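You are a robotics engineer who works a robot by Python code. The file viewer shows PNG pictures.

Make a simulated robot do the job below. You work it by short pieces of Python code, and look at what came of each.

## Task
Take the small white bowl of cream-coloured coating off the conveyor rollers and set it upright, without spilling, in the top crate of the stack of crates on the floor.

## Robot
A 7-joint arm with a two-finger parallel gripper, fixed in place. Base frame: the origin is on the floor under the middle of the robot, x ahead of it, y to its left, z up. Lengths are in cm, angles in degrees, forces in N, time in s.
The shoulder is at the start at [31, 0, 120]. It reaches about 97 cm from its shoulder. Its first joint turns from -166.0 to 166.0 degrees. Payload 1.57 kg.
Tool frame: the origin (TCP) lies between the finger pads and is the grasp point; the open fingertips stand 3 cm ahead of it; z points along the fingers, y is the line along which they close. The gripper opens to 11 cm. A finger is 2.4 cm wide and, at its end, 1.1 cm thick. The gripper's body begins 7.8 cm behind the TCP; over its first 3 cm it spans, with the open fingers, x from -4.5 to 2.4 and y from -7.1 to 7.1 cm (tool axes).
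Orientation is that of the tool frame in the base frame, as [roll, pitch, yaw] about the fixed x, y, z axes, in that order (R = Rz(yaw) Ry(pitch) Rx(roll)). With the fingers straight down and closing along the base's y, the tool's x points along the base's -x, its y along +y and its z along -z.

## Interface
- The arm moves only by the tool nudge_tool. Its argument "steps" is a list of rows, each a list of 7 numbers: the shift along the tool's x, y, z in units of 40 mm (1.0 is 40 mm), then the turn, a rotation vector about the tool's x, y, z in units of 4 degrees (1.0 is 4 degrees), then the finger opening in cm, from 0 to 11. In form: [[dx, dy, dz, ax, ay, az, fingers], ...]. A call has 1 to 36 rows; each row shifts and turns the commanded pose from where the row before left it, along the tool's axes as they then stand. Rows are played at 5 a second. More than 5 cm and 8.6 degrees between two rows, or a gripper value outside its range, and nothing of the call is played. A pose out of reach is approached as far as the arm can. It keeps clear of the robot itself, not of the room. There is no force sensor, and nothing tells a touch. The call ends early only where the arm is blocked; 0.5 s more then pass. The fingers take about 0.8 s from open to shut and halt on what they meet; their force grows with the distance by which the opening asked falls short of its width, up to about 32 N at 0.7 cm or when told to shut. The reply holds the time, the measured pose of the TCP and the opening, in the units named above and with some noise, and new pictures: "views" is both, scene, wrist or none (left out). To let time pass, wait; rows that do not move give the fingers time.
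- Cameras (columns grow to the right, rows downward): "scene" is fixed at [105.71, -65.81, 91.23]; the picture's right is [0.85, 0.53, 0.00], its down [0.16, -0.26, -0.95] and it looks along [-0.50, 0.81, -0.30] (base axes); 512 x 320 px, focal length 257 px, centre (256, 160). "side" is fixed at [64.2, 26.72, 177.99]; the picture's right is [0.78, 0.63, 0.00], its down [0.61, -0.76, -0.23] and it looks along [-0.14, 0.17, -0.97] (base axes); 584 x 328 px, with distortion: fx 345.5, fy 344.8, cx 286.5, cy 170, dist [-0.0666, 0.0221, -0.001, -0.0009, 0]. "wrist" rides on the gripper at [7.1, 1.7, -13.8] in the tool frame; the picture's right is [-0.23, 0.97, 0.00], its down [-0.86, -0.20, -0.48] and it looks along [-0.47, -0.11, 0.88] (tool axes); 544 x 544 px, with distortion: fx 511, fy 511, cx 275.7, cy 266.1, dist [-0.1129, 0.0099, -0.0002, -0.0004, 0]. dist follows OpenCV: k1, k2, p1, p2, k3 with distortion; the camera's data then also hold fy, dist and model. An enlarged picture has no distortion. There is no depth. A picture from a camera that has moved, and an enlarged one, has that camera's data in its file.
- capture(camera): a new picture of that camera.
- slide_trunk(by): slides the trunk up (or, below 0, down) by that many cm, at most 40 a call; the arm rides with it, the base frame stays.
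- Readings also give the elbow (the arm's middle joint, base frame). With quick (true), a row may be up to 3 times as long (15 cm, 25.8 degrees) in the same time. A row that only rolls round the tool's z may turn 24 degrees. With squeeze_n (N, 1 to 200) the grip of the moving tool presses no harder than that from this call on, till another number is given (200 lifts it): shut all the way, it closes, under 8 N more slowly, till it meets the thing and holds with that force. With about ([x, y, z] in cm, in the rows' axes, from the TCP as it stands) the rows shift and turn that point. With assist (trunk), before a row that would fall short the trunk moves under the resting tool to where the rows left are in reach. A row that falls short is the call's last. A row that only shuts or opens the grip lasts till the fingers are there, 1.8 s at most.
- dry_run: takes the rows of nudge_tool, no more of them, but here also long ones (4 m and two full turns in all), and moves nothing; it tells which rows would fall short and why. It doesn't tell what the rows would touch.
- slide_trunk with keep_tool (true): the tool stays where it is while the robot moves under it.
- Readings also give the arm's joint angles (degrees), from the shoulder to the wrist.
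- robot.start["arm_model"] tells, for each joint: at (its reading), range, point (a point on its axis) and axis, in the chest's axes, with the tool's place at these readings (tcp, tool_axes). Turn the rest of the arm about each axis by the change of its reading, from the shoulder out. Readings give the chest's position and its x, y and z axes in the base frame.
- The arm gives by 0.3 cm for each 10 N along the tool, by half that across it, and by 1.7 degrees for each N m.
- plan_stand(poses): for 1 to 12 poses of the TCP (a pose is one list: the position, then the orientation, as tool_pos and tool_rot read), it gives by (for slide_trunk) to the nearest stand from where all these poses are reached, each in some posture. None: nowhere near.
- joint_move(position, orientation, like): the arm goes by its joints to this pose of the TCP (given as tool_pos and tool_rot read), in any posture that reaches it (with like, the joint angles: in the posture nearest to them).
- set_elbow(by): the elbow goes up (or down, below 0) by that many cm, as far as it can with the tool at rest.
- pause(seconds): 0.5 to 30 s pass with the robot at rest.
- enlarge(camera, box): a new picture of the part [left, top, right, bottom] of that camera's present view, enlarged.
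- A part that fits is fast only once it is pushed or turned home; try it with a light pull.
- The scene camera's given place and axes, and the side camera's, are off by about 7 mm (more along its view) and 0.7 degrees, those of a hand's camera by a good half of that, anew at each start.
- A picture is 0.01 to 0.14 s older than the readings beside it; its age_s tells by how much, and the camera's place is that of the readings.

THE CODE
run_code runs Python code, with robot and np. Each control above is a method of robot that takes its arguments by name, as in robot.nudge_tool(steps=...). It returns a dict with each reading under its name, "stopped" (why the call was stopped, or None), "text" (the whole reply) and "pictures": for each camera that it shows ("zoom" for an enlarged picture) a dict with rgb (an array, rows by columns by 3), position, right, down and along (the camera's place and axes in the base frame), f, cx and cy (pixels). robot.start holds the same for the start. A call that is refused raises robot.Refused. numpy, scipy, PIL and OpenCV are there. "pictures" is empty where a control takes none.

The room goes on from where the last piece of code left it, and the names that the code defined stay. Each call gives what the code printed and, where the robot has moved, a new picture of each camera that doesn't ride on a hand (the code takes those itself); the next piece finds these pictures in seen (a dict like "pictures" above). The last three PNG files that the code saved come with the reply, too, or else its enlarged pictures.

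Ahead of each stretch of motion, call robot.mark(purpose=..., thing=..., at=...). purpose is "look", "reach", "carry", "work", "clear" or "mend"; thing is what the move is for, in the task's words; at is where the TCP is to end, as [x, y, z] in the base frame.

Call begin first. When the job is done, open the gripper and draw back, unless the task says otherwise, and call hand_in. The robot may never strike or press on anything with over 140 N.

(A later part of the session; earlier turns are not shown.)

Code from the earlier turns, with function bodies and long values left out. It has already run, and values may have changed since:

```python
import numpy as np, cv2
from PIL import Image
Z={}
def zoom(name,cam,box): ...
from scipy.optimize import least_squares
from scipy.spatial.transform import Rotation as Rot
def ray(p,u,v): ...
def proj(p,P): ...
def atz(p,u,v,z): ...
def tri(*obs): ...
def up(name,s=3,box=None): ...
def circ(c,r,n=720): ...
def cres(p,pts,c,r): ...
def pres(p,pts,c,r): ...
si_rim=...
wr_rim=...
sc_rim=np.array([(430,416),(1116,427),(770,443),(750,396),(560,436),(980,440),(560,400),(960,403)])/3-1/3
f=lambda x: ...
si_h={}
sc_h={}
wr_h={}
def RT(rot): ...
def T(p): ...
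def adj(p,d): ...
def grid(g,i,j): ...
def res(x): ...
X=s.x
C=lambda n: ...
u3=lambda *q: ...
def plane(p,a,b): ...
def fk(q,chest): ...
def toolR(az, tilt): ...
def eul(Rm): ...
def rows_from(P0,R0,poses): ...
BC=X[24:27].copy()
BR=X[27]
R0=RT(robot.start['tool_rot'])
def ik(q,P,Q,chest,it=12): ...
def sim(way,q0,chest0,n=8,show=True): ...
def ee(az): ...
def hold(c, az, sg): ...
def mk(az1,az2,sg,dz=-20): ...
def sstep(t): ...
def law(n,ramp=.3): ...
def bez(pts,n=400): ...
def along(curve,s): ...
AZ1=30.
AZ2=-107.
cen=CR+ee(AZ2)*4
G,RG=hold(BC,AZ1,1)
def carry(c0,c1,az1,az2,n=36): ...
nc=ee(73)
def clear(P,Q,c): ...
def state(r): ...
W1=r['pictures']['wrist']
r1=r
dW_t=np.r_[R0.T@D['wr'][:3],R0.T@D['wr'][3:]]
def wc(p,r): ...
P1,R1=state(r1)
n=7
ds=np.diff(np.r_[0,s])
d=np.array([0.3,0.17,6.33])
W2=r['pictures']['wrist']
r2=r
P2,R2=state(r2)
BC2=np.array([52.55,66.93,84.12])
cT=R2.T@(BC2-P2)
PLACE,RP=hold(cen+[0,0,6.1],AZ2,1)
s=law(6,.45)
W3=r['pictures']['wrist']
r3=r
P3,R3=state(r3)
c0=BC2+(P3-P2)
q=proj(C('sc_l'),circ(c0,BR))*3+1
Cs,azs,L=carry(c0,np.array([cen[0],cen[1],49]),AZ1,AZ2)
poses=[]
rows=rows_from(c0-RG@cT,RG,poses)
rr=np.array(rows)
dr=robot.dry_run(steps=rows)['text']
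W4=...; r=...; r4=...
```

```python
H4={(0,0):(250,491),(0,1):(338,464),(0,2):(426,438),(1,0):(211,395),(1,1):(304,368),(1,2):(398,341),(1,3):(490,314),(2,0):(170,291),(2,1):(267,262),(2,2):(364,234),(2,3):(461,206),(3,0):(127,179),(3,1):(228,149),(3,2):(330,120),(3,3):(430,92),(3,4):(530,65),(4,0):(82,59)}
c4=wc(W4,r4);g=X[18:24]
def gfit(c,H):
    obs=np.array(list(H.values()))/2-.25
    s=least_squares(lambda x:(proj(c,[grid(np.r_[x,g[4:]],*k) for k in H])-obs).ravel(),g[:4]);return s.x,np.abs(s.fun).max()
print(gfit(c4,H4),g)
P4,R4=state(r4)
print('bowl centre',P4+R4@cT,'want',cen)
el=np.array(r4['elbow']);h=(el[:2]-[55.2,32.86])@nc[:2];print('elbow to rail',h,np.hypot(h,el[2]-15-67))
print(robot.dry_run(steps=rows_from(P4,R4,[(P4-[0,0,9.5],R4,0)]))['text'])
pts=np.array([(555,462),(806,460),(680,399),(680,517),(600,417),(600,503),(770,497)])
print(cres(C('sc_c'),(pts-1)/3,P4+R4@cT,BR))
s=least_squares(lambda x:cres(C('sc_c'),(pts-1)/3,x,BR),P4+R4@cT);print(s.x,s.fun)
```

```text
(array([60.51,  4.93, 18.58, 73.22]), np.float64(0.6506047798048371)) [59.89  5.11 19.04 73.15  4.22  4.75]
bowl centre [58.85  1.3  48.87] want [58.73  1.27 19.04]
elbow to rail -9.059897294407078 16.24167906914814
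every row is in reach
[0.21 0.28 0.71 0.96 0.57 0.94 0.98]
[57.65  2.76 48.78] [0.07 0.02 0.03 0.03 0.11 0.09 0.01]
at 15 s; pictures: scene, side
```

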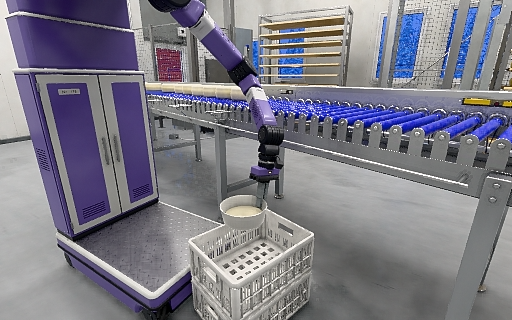

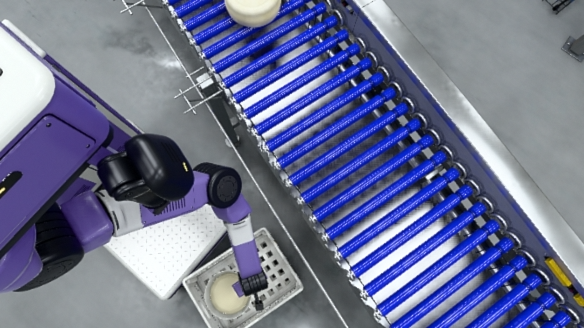

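```python
r=robot.slide_trunk(by=-15);print(r['text']);r5=r
w=robot.capture(camera='wrist');W5=w['pictures']['wrist'];print(w['text'],W5['position'])
Image.fromarray(W5['rgb']).resize((1088,1088),Image.BICUBIC).save('w5.png')
zoom('sc_d','scene',[175,175,335,300]);up('sc_d',3)
```

```text
t: 17.4
tool_pos: [61.39, 9.0, 33.91]
tool_rot: [168.8, -0.1, -16.7]
width: 0.41
joint angles: [-75.7, 53.3, 132.7, 85.0, 119.5, 50.1, -13.7]
elbow: [40.99, 27.4, 80.06]
trunk travel left (down, up): [-22.5, 38.5]
chest position: [31.07, 0.24, 104.82]
chest axes: [[1.0, 0.0, -0.0005], [0.0, 1.0, -0.0008], [0.0005, 0.0008, 1.0]]
taken [68.51  7.94 47.86]
sc_d (320, 512, 3) {'position': array([105.71, -65.81,  91.23]), 'right': array([0.85, 0.53, 0.  ]), 'down': array([ 0.16, -0.26, -0.95]), 'along': array([-0.5 ,  0.81, -0.3 ]), 'f': 658.3, 'cx': 258.6, 'cy': -38.4, 'age_s': 0.041}
at 17 s; pictures: scene, side, w5.png, sc_d.png, sc_d_up.png
```

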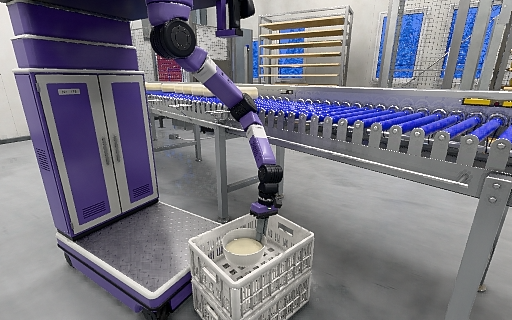

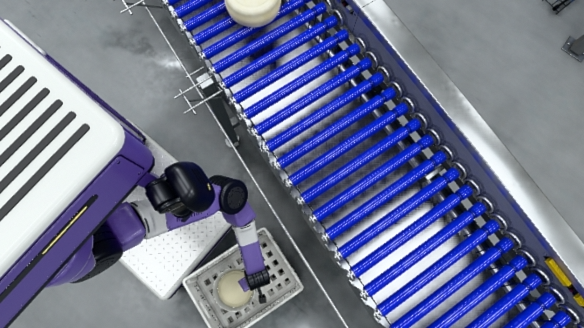

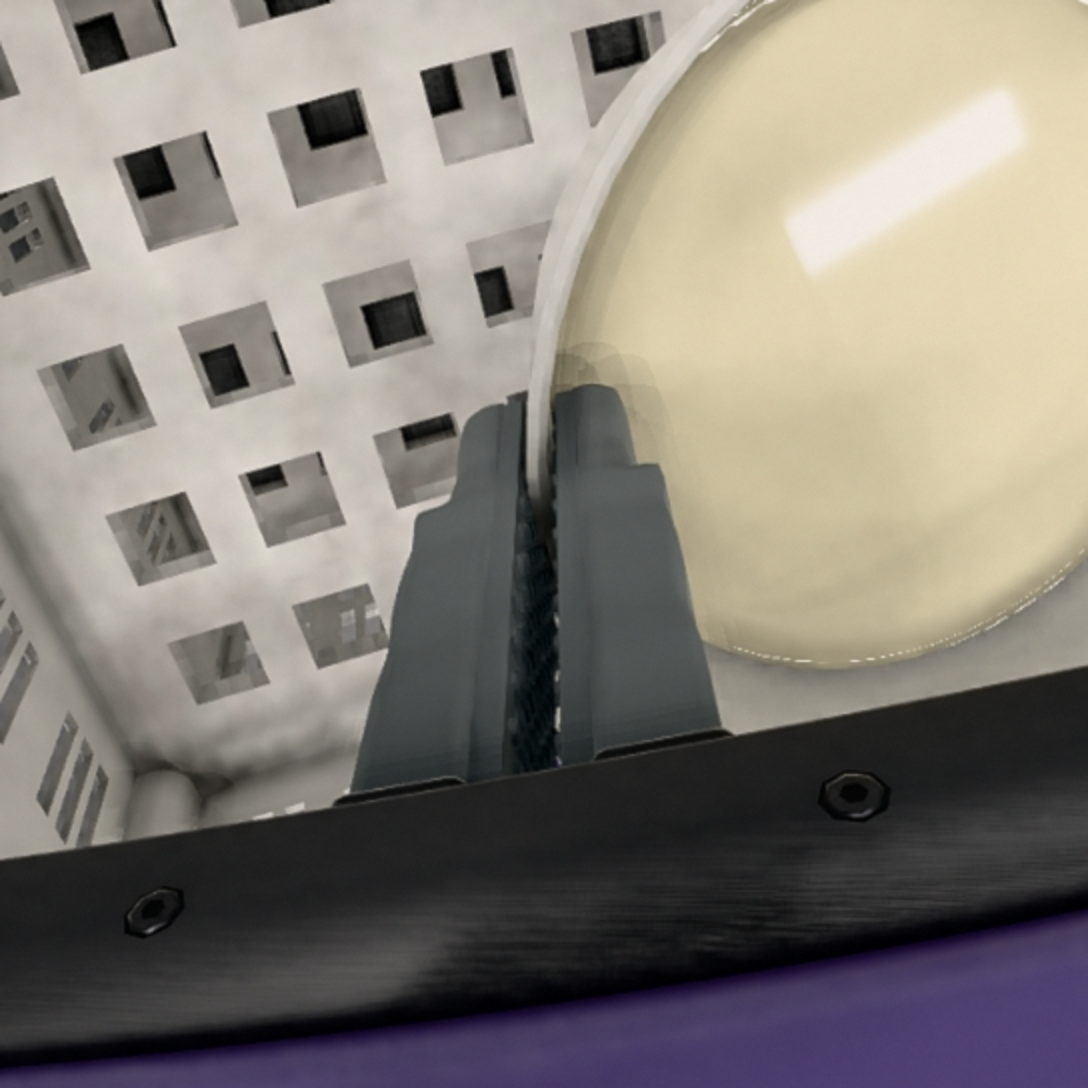

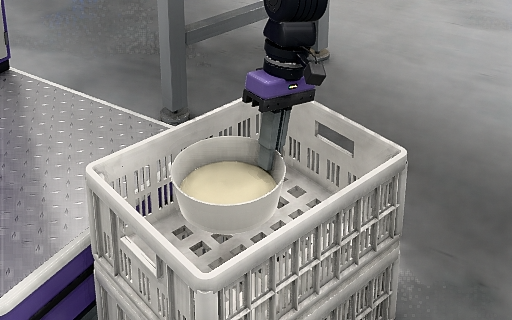

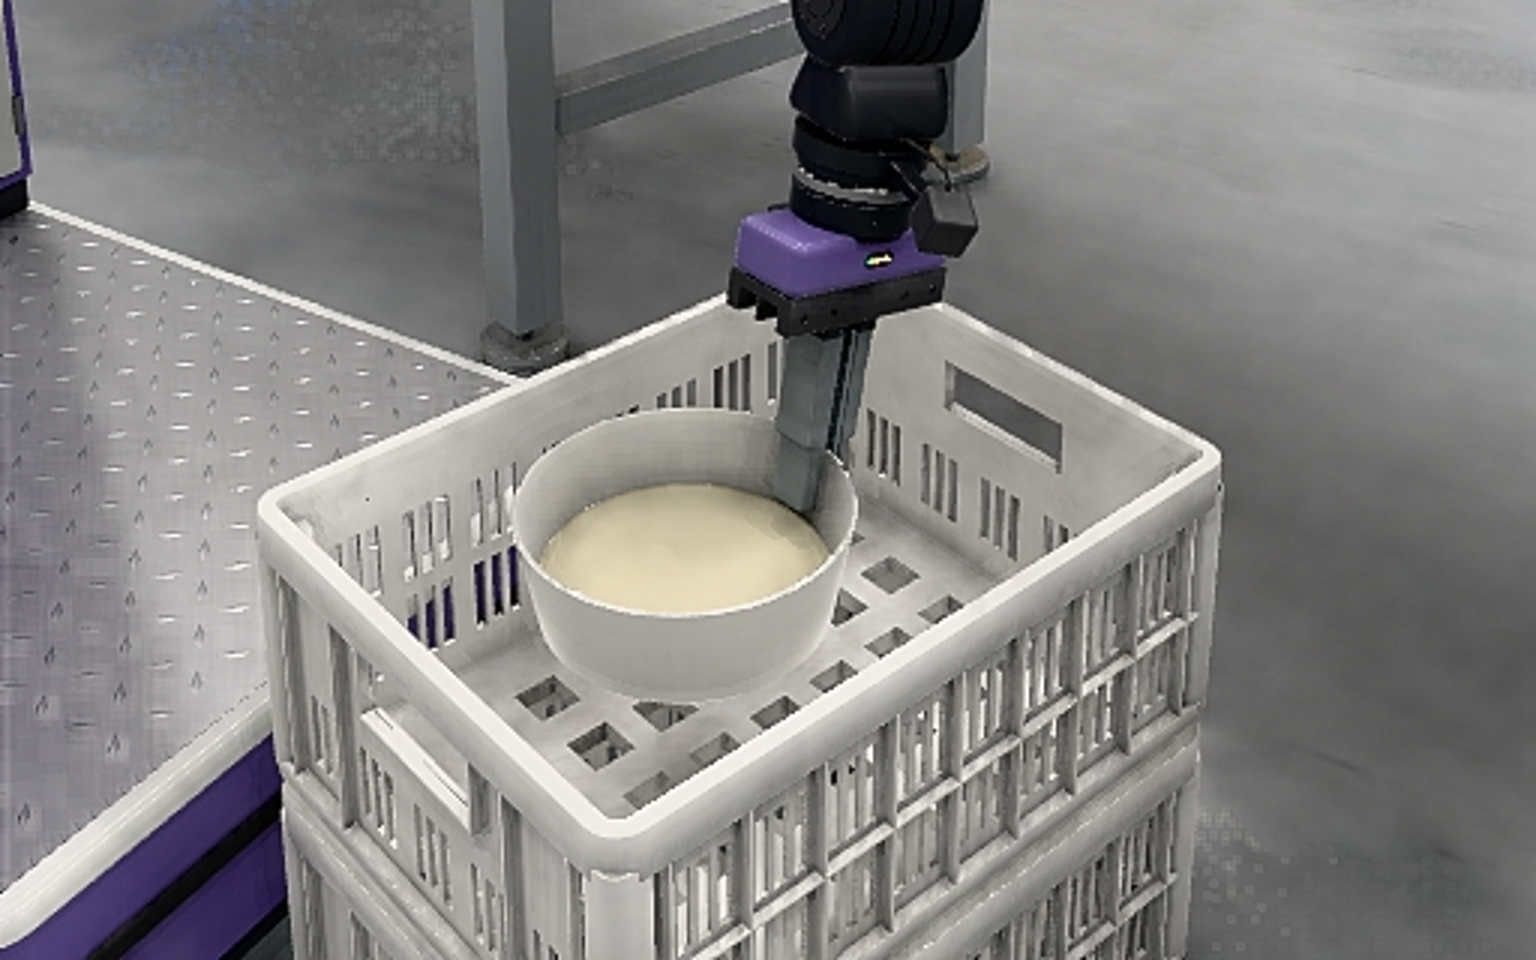

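```python
K5={(0,0):[(168,646),(243,622),(270,682),(198,704)],(1,0):[(106,516),(186,492),(216,562),(139,586)],(1,1):[(238,474),(322,451),(346,524),(268,547)],(2,0):[(37,370),(122,345),(157,425),(75,450)],(2,1):[(178,327),(266,302),(295,383),(211,408)],(2,2):[(323,284),(409,260),(433,343),(350,367)],(3,1):[(114,159),(206,131),(238,224),(149,251)],(3,2):[(267,113),(360,88),(386,182),(297,207)],(3,3):[(419,71),(513,48),(533,142),(444,165)]}
def xc(q):
    h=[np.r_[a,1.] for a in q];p=np.cross(np.cross(h[0],h[2]),np.cross(h[1],h[3]));return p[:2]/p[2]
H5={k:xc(v) for k,v in K5.items()}
c5=wc(W5,r5);print(gfit(c5,H5),gfit(W5,H5))
def both(x):
    out=[]
    for c_,H,d in [(c4,H4,np.r_[x[6:8],0]),(c5,H5,np.zeros(3))]:
        out.append((proj(c_,[grid(x[:6],*k)+d for k in H])-(np.array(list(H.values()))/2-.25)).ravel())
    return np.concatenate(out)
s=least_squares(both,np.r_[g,0,0]);print(s.x,np.abs(s.fun).max(),c4['position'],c5['position'])
P5,R5=state(r5);print(P5+R5@cT)
pts=np.array([(512,510),(858,510),(680,408),(680,616),(570,590),(800,585),(560,438)])
s=least_squares(lambda x:cres(C('sc_d'),(pts-1)/3,x,BR),P5+R5@cT);print(s.x,s.fun)
for nm,rr_,W in [('2',r2,W2),('3',r3,W3),('4',r4,W4),('5',r5,W5)]:
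    P_,R_=state(rr_);print(nm,R_.T@(W['position']-P_))
```

```text
(array([60.46,  4.8 , 18.27, 73.23]), np.float64(0.49296607434871476)) (array([60.15,  4.91, 18.53, 73.13]), np.float64(0.6038039084205593))
[60.29  4.75 17.65 73.19  4.3   4.85  0.05  0.13] 0.6040065890620099 [68.75  8.   62.74] [68.81  7.94 47.65]
[58.92  1.27 34.07]
[58.15  1.95 34.52] [0.04 0.01 0.09 0.08 0.07 0.   0.14]
2 [  7.15   1.83 -13.87]
3 [  7.32   1.57 -13.83]
4 [  7.16   1.68 -14.14]
5 [  7.15   1.7  -13.87]
at 17 s; pictures: none, as the robot has not moved
```

```python
from scipy.ndimage import map_coordinates, gaussian_filter
def refine(c,gp,keys,half=(1.2,1.3),span=.45):
    im=gaussian_filter(c['rgb'].astype(float).mean(2),.6);out={};sz=[]
    a=np.radians(gp[3]);e1=np.array([np.cos(a),np.sin(a),0]);e2=np.array([np.sin(a),-np.cos(a),0])
    for k in keys:
        cc=grid(gp,*k);off=[];w_=[]
        for (u,v,h) in [(e1,e2,half[0]),(e2,e1,half[1])]:
            ed=[]
            for sg in(1,-1):
                ts=np.arange(h-span,h+span,.01)
                prof=[]
                for l in np.linspace(-.8,.8,17):
                    q=proj(c,cc+sg*ts[:,None]*u+l*v);I=map_coordinates(im,[q[:,1],q[:,0]],order=3,prefilter=False,mode='nearest')
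                    prof.append(np.log(I+5))
                gr=np.gradient(np.median(np.exp(prof),0));i=gr.argmax()
                lo,hi=max(i-10,0),i+11;ww=np.clip(gr[lo:hi]-gr[i]*.5,0,None)
                ed.append((ts[lo:hi]*ww).sum()/ww.sum())
            off.append((ed[0]-ed[1])/2);w_.append(ed[0]+ed[1])
        out[k]=proj(c,cc+off[0]*e1+off[1]*e2)[0];sz.append(w_)
    return out,np.array(sz)
g4=np.r_[gfit(c4,H4)[0],g[4:]];g5=np.r_[gfit(c5,H5)[0],g[4:]]
R4h,sz=refine(c4,g4,list(H4));print(sz.T)
R5h,sz=refine(c5,g5,list(H5));print(sz.T)
Rsi,sz=refine(C('si_crate'),g,list(si_h),span=.5);print(np.median(sz,0),sz.std(0))
caps=[robot.capture(camera='wrist')['pictures']['wrist'] for _ in range(6)]
print(np.array([c_['position'] for c_ in caps]))
def both(x):
    out=[]
    for c_,H,d in [(c4,R4h,np.r_[x[6:8],c4['position'][2]-c5['position'][2]-15.0]),(c5,R5h,np.zeros(3))]:
        out.append((proj(c_,[grid(x[:6],*k)+d for k in H])-np.array(list(H.values()))).ravel())
    return np.concatenate(out)
s=least_squares(both,np.r_[g,0,0],loss='soft_l1',f_scale=.3);print(s.x,np.abs(s.fun).max(),s.fun.std())
```

```text
[[2.52 2.58 2.57 2.56 2.41 2.51 2.54 2.56 2.58 2.58 2.57 2.56 2.37 2.48 2.54 2.36 2.57]
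 [2.55 2.57 2.57 2.54 2.55 2.18 2.55 2.54 2.56 2.35 2.55 2.52 2.58 2.55 2.56 2.56 2.55]]
[[2.55 2.56 2.56 2.56 2.31 2.44 2.57 2.56 2.56]
 [2.56 2.57 2.55 2.58 2.24 2.24 2.56 2.55 2.58]]
[2.5  2.53] [0.07 0.15]
[[68.51  7.94 47.86]
 [68.51  7.94 47.86]
 [68.51  7.94 47.86]
 [68.51  7.94 47.86]
 [68.51  7.94 47.86]
 [68.51  7.94 47.86]]
[60.39  4.81 17.95 73.13  4.26  4.81 -0.01  0.12] 3.1972946113189664 0.7380590131956862
at 17 s; pictures: none, as the robot has not moved
```

```python
def good(c,gp,keys,tol=.035,span=.45):
    H,sz=refine(c,gp,keys,half=(1.28,1.28),span=span);m=np.median(sz,0)
    return {k:H[k] for k,z in zip(keys,sz) if np.abs(z-m).max()<tol}
R4h=good(c4,g4,list(H4),span=.2);R5h=good(c5,g5,list(H5),span=.18);Rsi=good(C('si_crate'),g,list(si_h),.08,.35)
print(len(R4h),len(R5h),len(Rsi))
s=least_squares(both,np.r_[g,0,0],loss='soft_l1',f_scale=.3);print(s.x,np.abs(s.fun).max(),s.fun.std())
w1pts=np.array([(640,3),(590,75),(552,170),(538,280),(548,380),(575,460),(620,527),(675,572),(870,620),(950,602),(1030,564),(1085,523)])/2-.25
rc4=(np.array([(555,462),(806,460),(680,399),(680,517),(600,417),(600,503),(770,497)])-1)/3
rc5=(np.array([(512,510),(858,510),(680,408),(680,616),(570,590),(800,585),(560,438)])-1)/3
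def res2(x):
    D={'sc':x[0:6],'si':x[6:12]};wt=x[12:18];g=x[18:24];rm=x[24:28];N=x[28:52].reshape(4,6)
    def wcam(p,Q,n): return adj(p,np.r_[Q@wt[:3],Q@wt[3:]]+n)
    def C(n): return wcam(Z[n],R0,N[0]) if n[:2]=='wr' else adj(Z[n],D[n[:2]])
    r=[D['sc'][:3]/.6,D['sc'][3:]/.45,D['si'][:3]/.6,D['si'][3:]/.45,wt[:3]/.3,wt[3:]/.27,(N/np.array([.1,.1,.1,.12,.12,.12])).ravel()]
    for c,H,sg in [(C('sc_crate'),sc_h,.6),(C('si_crate'),Rsi,.4),(C('wr_crate'),wr_h,.7),(wcam(W4,R4,N[2]),R4h,.25),(wcam(W5,R5,N[3]),R5h,.25)]:
        r.append((proj(c,[grid(g,*k) for k in H])-np.array(list(H.values()))).ravel()/sg)
    r.append(pres(C('si_bowl'),si_rim,rm[:3],rm[3])/.07);r.append(pres(C('wr_bowl'),wr_rim,rm[:3],rm[3])/.07)
    r.append(pres(wcam(W1,R1,N[1]),w1pts,rm[:3],rm[3])/.05)
    r.append(cres(C('sc_bowl'),sc_rim,rm[:3],rm[3])/.08)
    ct=R2.T@(rm[:3]-P2)
    r.append(cres(C('sc_c'),rc4,P4+R4@ct+[0,0,.1],rm[3])/.35);r.append(cres(C('sc_d'),rc5,P5+R5@ct,rm[3])/.35)
    r.append((proj(C('sc_grip'),[T([0,5.5,3]),T([0,-6.6,3])])-(np.array([(743,855),(550,819)])-1)/3).ravel()/2)
    r.append((proj(C('sc_pre'),[P1+R1@np.array([0,0,3])])-(np.array([(618,537)])-1)/3).ravel()/1.5)
    r.append((proj(C('si_grip'),[T([-1.1,5.5,3]),T([0,-6.6,3])])-(np.array([(1100,472),(674,852)])-1)/3).ravel()/2.5)
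    r.append((proj(C('wr_bowl'),[T([0,5.5,3])])-(np.array([(702,212)]))/2).ravel()/6)
    r.append((proj(C('wr_crate'),[T([0,-5.5,3])])-(np.array([(663,732)]))/2).ravel()/6)
    return np.concatenate(r)
s=least_squares(res2,np.r_[X[:12],dW_t,X[18:],np.zeros(24)],loss='soft_l1',f_scale=1.5,max_nfev=40)
Y=s.x;print(Y[:6],Y[6:12],Y[12:18],Y[18:24],Y[24:28],s.cost);print(Y[28:].reshape(4,6))
print(np.sqrt(np.diag(np.linalg.inv(s.jac.T@s.jac)))[18:28])
```

```text
11 8 23
[60.38  4.8  17.92 73.13  4.27  4.81 -0.01  0.11] 0.14252260860001797 0.06956710235050959
[ 0.49 -1.66  1.03  0.   -0.07 -0.25] [-0.21 -0.02  0.01  0.07 -0.26  0.46] [ 0.11 -0.04  0.27 -0.21  0.09 -0.06] [60.21  4.78 18.   73.09  4.25  4.8 ] [52.79 66.87 83.93  8.48] 24.532721579104113
[[-0.1  -0.04 -0.02  0.03  0.03  0.03]
 [ 0.07 -0.08  0.01 -0.04 -0.01 -0.02]
 [ 0.01 -0.04 -0.06 -0.06 -0.02 -0.02]
 [ 0.01  0.01  0.05  0.03 -0.01  0.02]]
[0.11 0.11 0.16 0.17 0.01 0.01 0.07 0.07 0.09 0.03]
at 17 s; pictures: none, as the robot has not moved
```

```python
steps=np.array([.35,.9,1.4,1.6,1.6,1.4,1.05,.7,.42,.25,.16,.1]);print(steps.sum())
rows=rows_from(P5,R5,[(P5-[0,0,k],R5,0) for k in np.cumsum(steps)])
dr=robot.dry_run(steps=rows)['text'];print(dr)
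if dr.startswith('every'):
    robot.mark(purpose='carry',thing='small white bowl of cream-coloured coating',at=[float(P5[0]),float(P5[1]),23.95])
    r=robot.nudge_tool(steps=rows,views='wrist');print(r['text']);r6=r
    W6=r['pictures']['wrist'];print(W6['position'])
    Image.fromarray(W6['rgb']).resize((1088,1088),Image.BICUBIC).save('w6.png')
    zoom('sc_e','scene',[200,215,300,290]);up('sc_e',3)
```

```text
9.93
every row is in reach
t: 19.9
tool_pos: [61.37, 9.02, 24.07]
tool_rot: [168.8, 0.2, -16.8]
width: 0.41
joint angles: [-66.6, 41.9, 129.3, 58.4, 111.4, 40.7, 1.9]
elbow: [43.27, 20.62, 75.05]
joints allow a turn about the tool's z of: [170.0, -200.0]
trunk travel left (down, up): [-22.5, 38.5]
chest position: [31.06, 0.23, 104.82]
chest axes: [[1.0, 0.0, -0.0005], [0.0, 1.0, -0.0007], [0.0005, 0.0007, 1.0]]
[68.53  7.97 38.05]
sc_e (320, 512, 3) {'position': array([105.71, -65.81,  91.23]), 'right': array([0.85, 0.53, 0.  ]), 'down': array([ 0.16, -0.26, -0.95]), 'along': array([-0.5 ,  0.81, -0.3 ]), 'f': 1097.2, 'cx': 281.6, 'cy': -234.7, 'age_s': 0.039}
at 20 s; pictures: scene, side, w6.png, sc_e.png, sc_e_up.png
```

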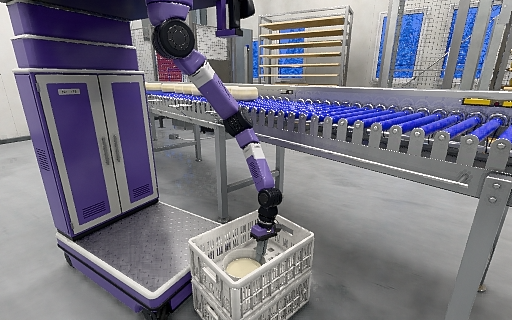

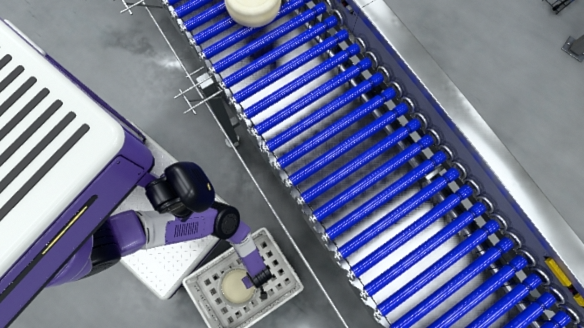

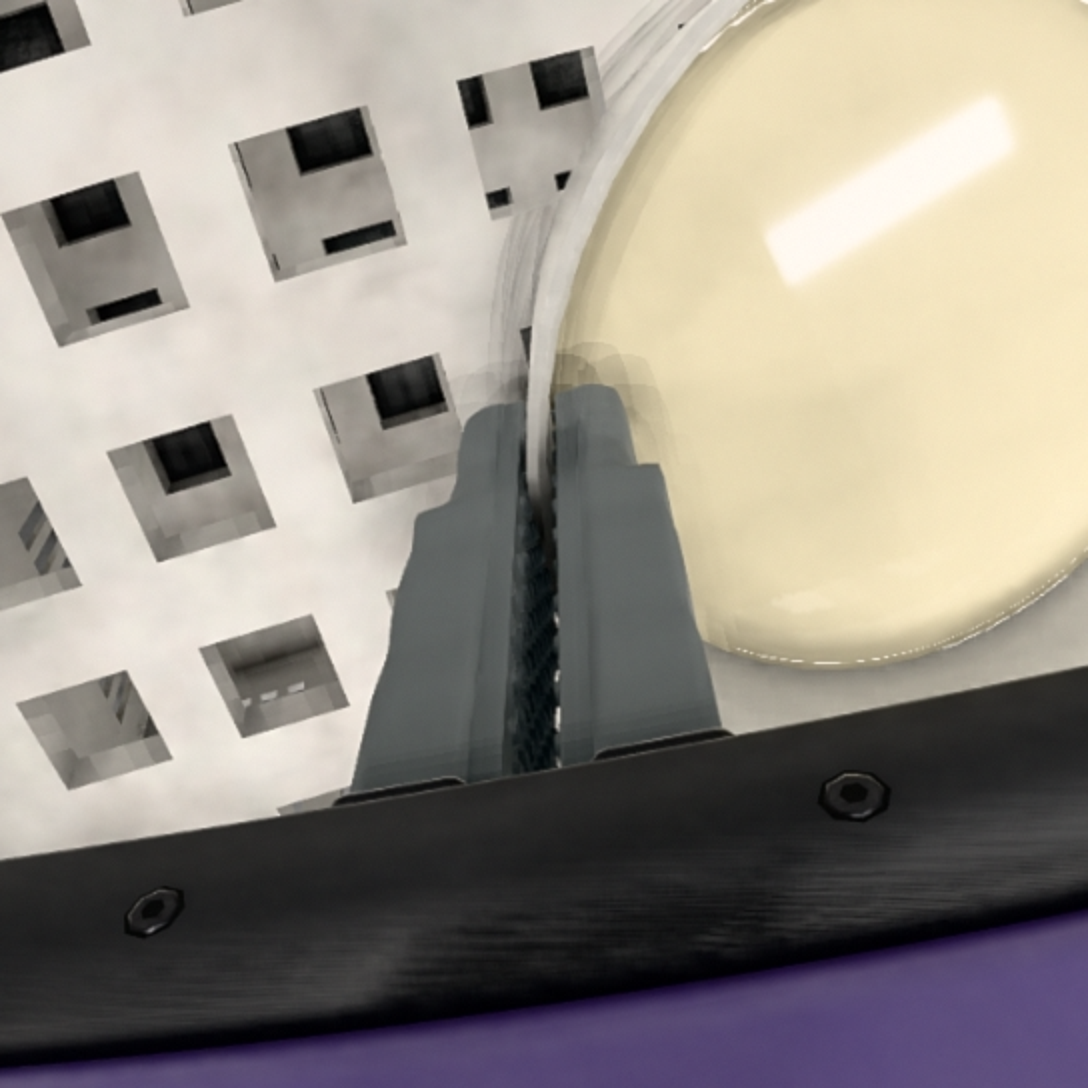

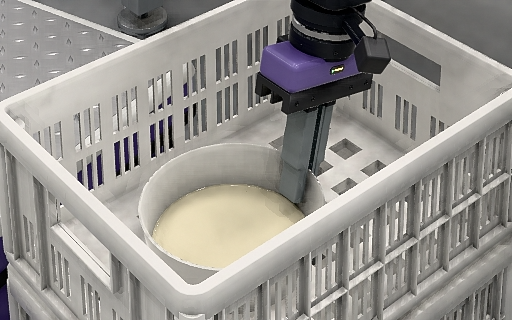

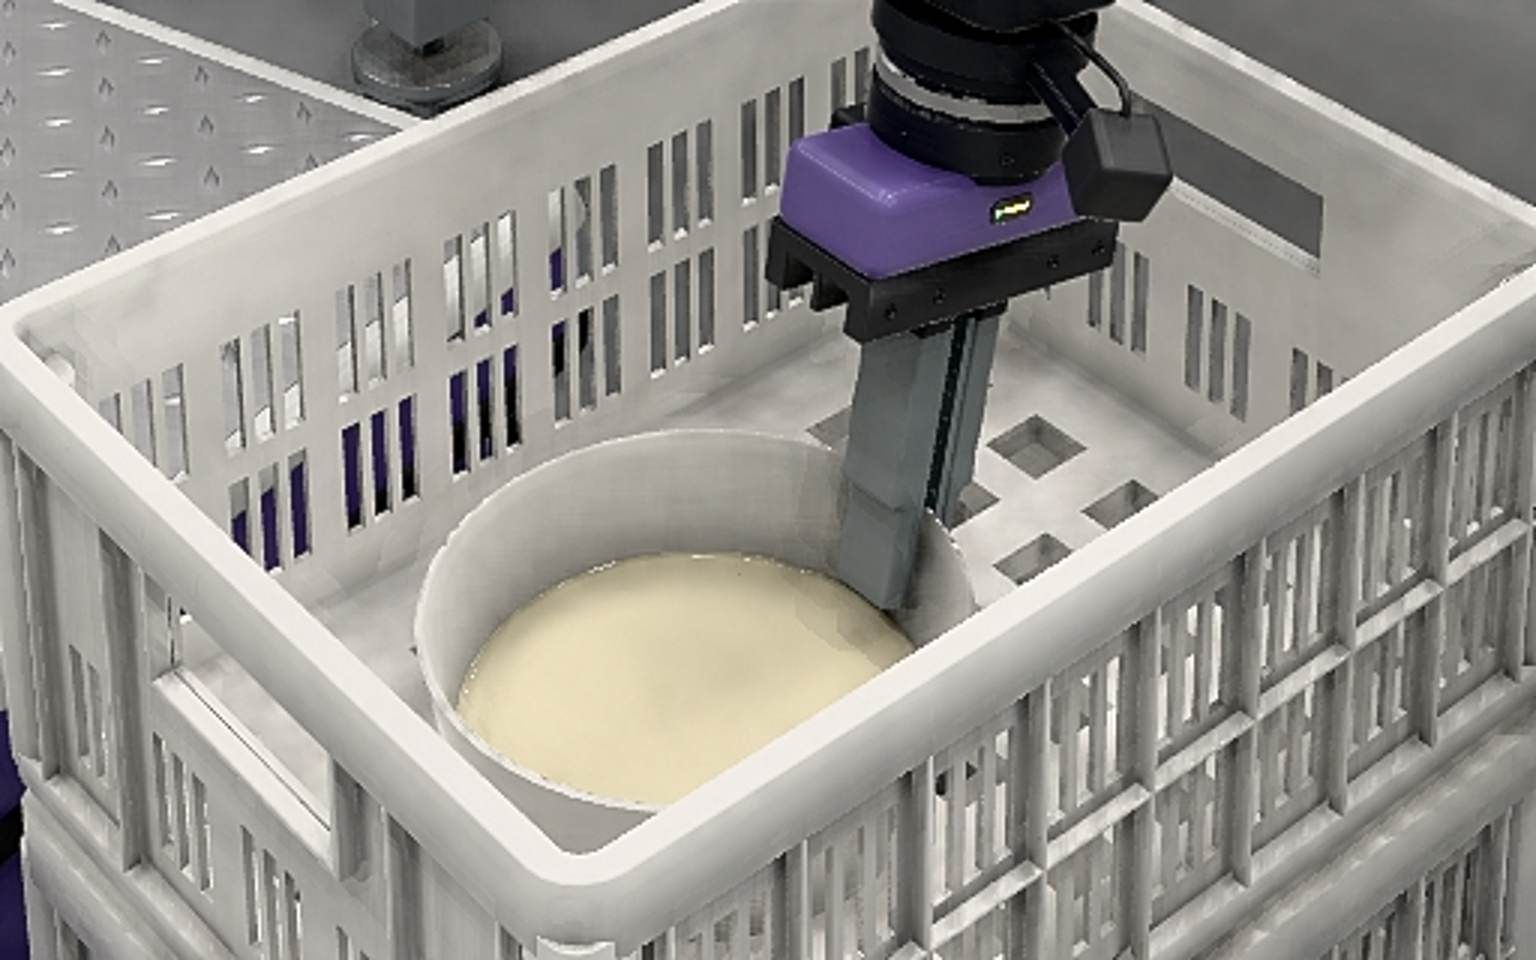

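```python
K6={(1,0):[(16,703),(126,670),(173,759),(69,790)],(1,1):[(199,649),(311,615),(349,706),(242,738)],(2,1):[(107,451),(232,415),(276,526),(159,562)],(3,1):[(1,215),(138,171),(190,307),(60,347)],(3,2):[(228,144),(368,105),(407,244),(276,282)]}
H6={k:xc(v) for k,v in K6.items()}
g=Y[18:24];dW_t=Y[12:18]
c6=wc(W6,r6);print(gfit(c6,H6),gfit(wc(W5,r5),H5),gfit(wc(W4,r4),H4))
c2=wc(W2,r2);c1=wc(W1,r1)
s=least_squares(lambda x:pres(c1,w1pts,x[:3],Y[27]),BC);print('rim from W1',s.x)
print('camera over floor now',c6['position'][2]-gfit(c6,H6)[0][2],' camera over rim at grasp',c2['position'][2]-Y[26],c2['position'][2]-s.x[2])
Csc=lambda n:adj(Z[n],Y[:6])
# bowl height from the lifted view
P3,R3=state(r3);c0=Y[24:27]+P3-P2
q=proj(Csc('sc_l'),circ(c0,Y[27]))*3+1;print(q[:,1].max(),'obs 437')
for zb in(5.9,6.0,6.1): print(zb,(proj(Csc('sc_l'),circ(c0-[0,0,zb],6.8))*3+1)[:,1].max(),'obs 667')
print(W2['position'],W3['position'],W5['position'],W6['position'])
print(W2['along'],W3['along'],W4['along'],W5['along'],W6['along'])
for W in (W2,W3,W4,W5,W6): print(np.round(np.degrees(np.arcsin([W['right'][2],W['down'][2]])),2))
```

```text
(array([60.19,  4.86, 18.04, 72.98]), np.float64(0.37283557773756115)) (array([60.17,  4.74, 17.94, 73.11]), np.float64(0.4037887984029567)) (array([60.22,  4.86, 18.12, 73.17]), np.float64(0.6341694242737219))
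rim from W1 [52.7  66.98 83.93]
camera over floor now 19.741836707144873  camera over rim at grasp 13.683649977925981 13.681393662791237
435.38999379038205 obs 437
5.9 661.9704406306656 obs 667
6.0 665.7947581501857 obs 667
6.1 669.6173243487253 obs 667
[41.05 68.74 97.88] [ 41.03  68.67 101.75] [68.51  7.94 47.86] [68.53  7.97 38.05]
[ 0.29 -0.37 -0.88] [ 0.29 -0.37 -0.88] [-0.46  0.07 -0.88] [-0.47  0.07 -0.88] [-0.47  0.07 -0.88]
[10.89 25.52]
[10.8  25.36]
[10.89 25.33]
[10.99 25.57]
[11.04 25.64]
at 20 s; pictures: none, as the robot has not moved
```

```python
P6,R6=state(r6)
n=12;s=law(n,.3)
end=P6-R6[:,2]*6+[0,0,15]
Ps,L=along(bez([P6,P6-R6[:,2]*9,end-[0,0,6],end]),s)
poses=[(P6,R6,1.4),(P6,R6,2.6)]+[(Ps[i],R6,float(2.6+8.4*sstep((Ps[i][2]-P6[2]-5.5)/12))) for i in range(n)]
rows=rows_from(P6,R6,poses);print(np.array(rows)[:,[0,1,2,6]].T)
sim([(end,R6,0)],r6['joint angles'],np.array(r6['chest position']))
dr=robot.dry_run(steps=rows)['text'];print(dr)
if dr.startswith('every'):
    robot.mark(purpose='clear',thing='small white bowl of cream-coloured coating',at=[float(v) for v in end])
    r=robot.nudge_tool(steps=rows,views='wrist');print(r['text']);r7=r
    W7=r['pictures']['wrist']
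    Image.fromarray(W7['rgb']).resize((1088,1088),Image.BICUBIC).save('w7.png')
    p=robot.enlarge(camera='scene',box=[175,195,335,320])['pictures']['zoom'];Z['sc_f']=p;up('sc_f',3)
    p=robot.enlarge(camera='side',box=[170,215,320,328])['pictures']['zoom'];Z['si_f']=p;up('si_f',3)
```

```text
[[ 0.    0.   -0.   -0.   -0.   -0.   -0.   -0.   -0.   -0.   -0.   -0.   -0.   -0.  ]
 [ 0.    0.    0.    0.    0.02  0.04  0.06  0.09  0.11  0.12  0.13  0.1   0.05  0.01]
 [ 0.    0.   -0.04 -0.24 -0.48 -0.62 -0.61 -0.61 -0.61 -0.61 -0.6  -0.47 -0.24 -0.04]
 [ 1.4   2.6   2.6   2.6   2.6   2.6   3.5   5.66  8.22 10.29 11.   11.   11.   11.  ]]
   [62. 10. 45.] [-79.  65. 130. 104. 116.  58. -21.] elbow [40. 32. 87.] wrist [63. 15. 69.] 0.0 
every row is in reach
t: 24.0
tool_pos: [61.51, 10.26, 44.84]
tool_rot: [169.0, -0.1, -16.8]
width: 11.01
joint angles: [-79.8, 64.5, 129.9, 104.1, 117.3, 58.3, -20.9]
elbow: [39.57, 32.32, 86.41]
joints allow a turn about the tool's z of: [200.0, -200.0]
trunk travel left (down, up): [-22.5, 38.5]
chest position: [31.06, 0.25, 104.83]
chest axes: [[1.0, 0.0, -0.0005], [0.0, 1.0, -0.0009], [0.0005, 0.0009, 1.0]]
at 24 s; pictures: scene, side, w7.png, sc_f_up.png, si_f_up.png
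```

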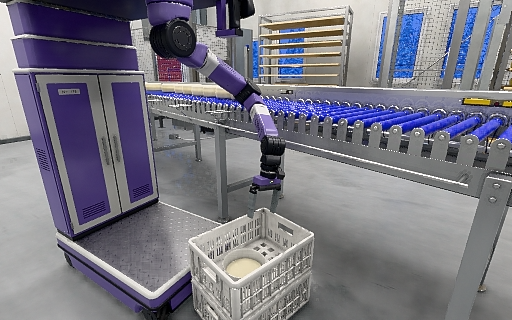

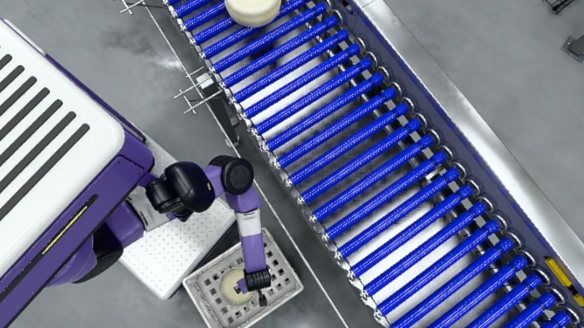

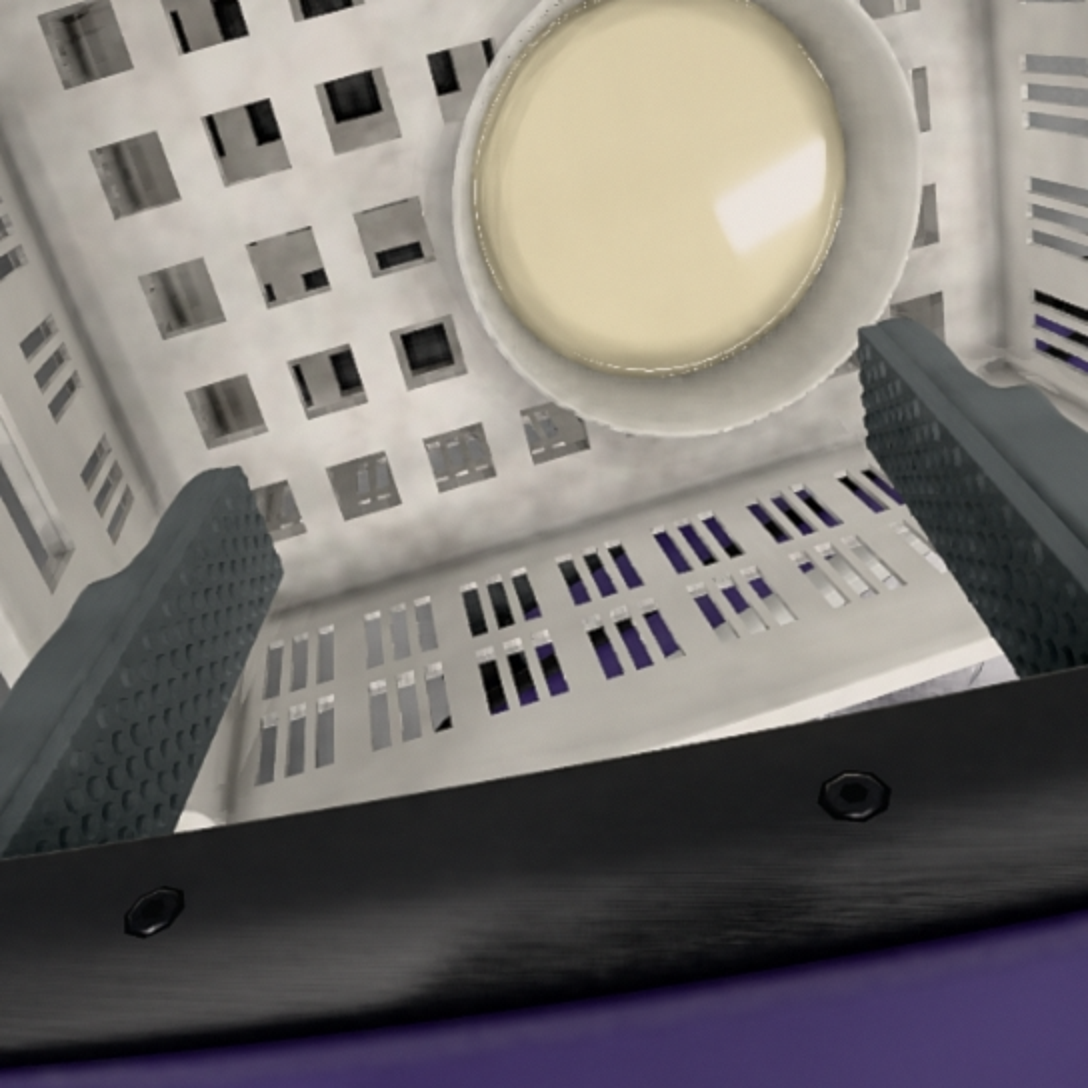

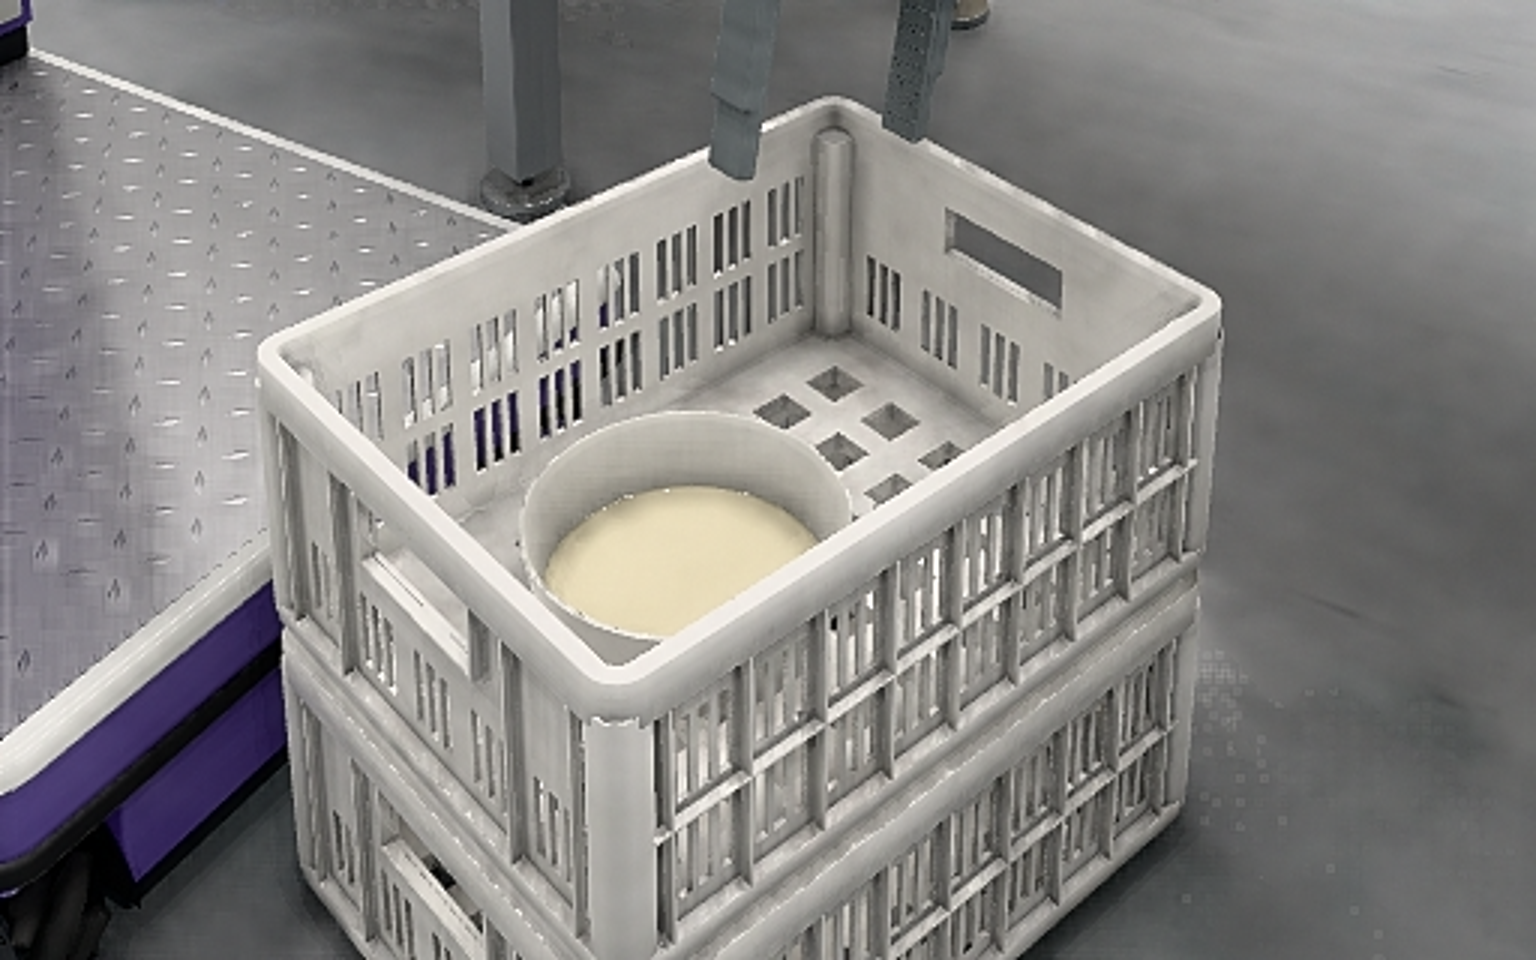

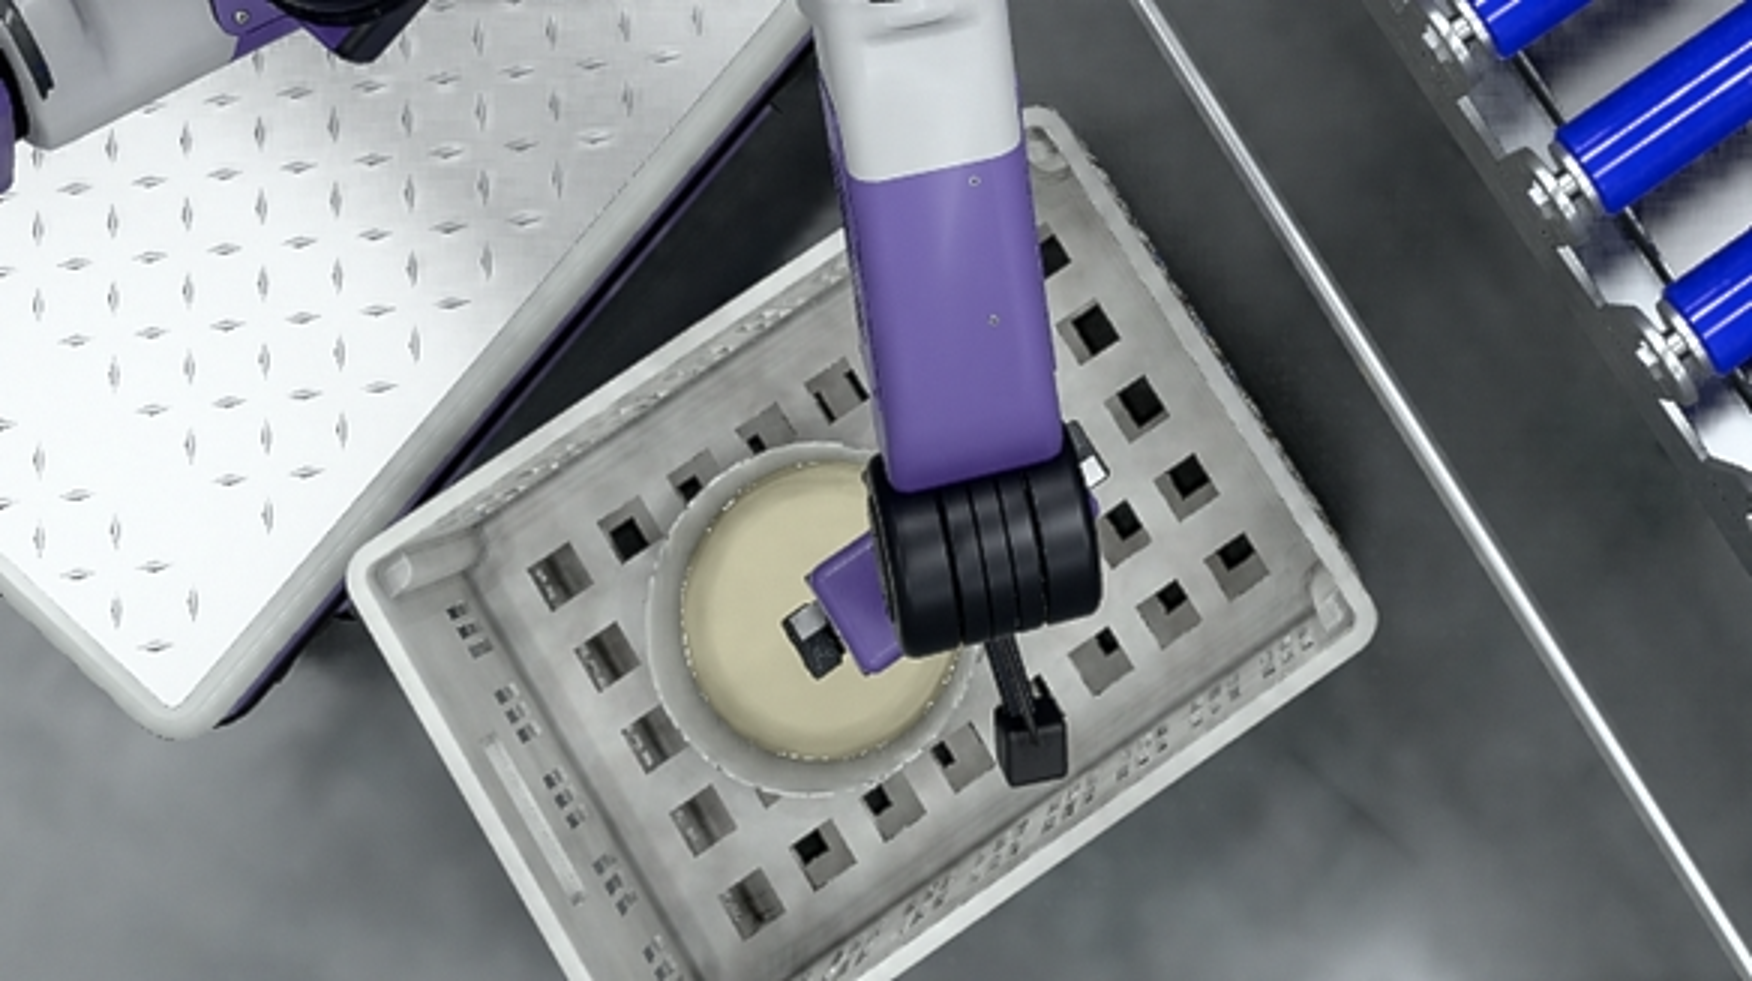

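Request:
hand_in()

```text
Handed in.
```

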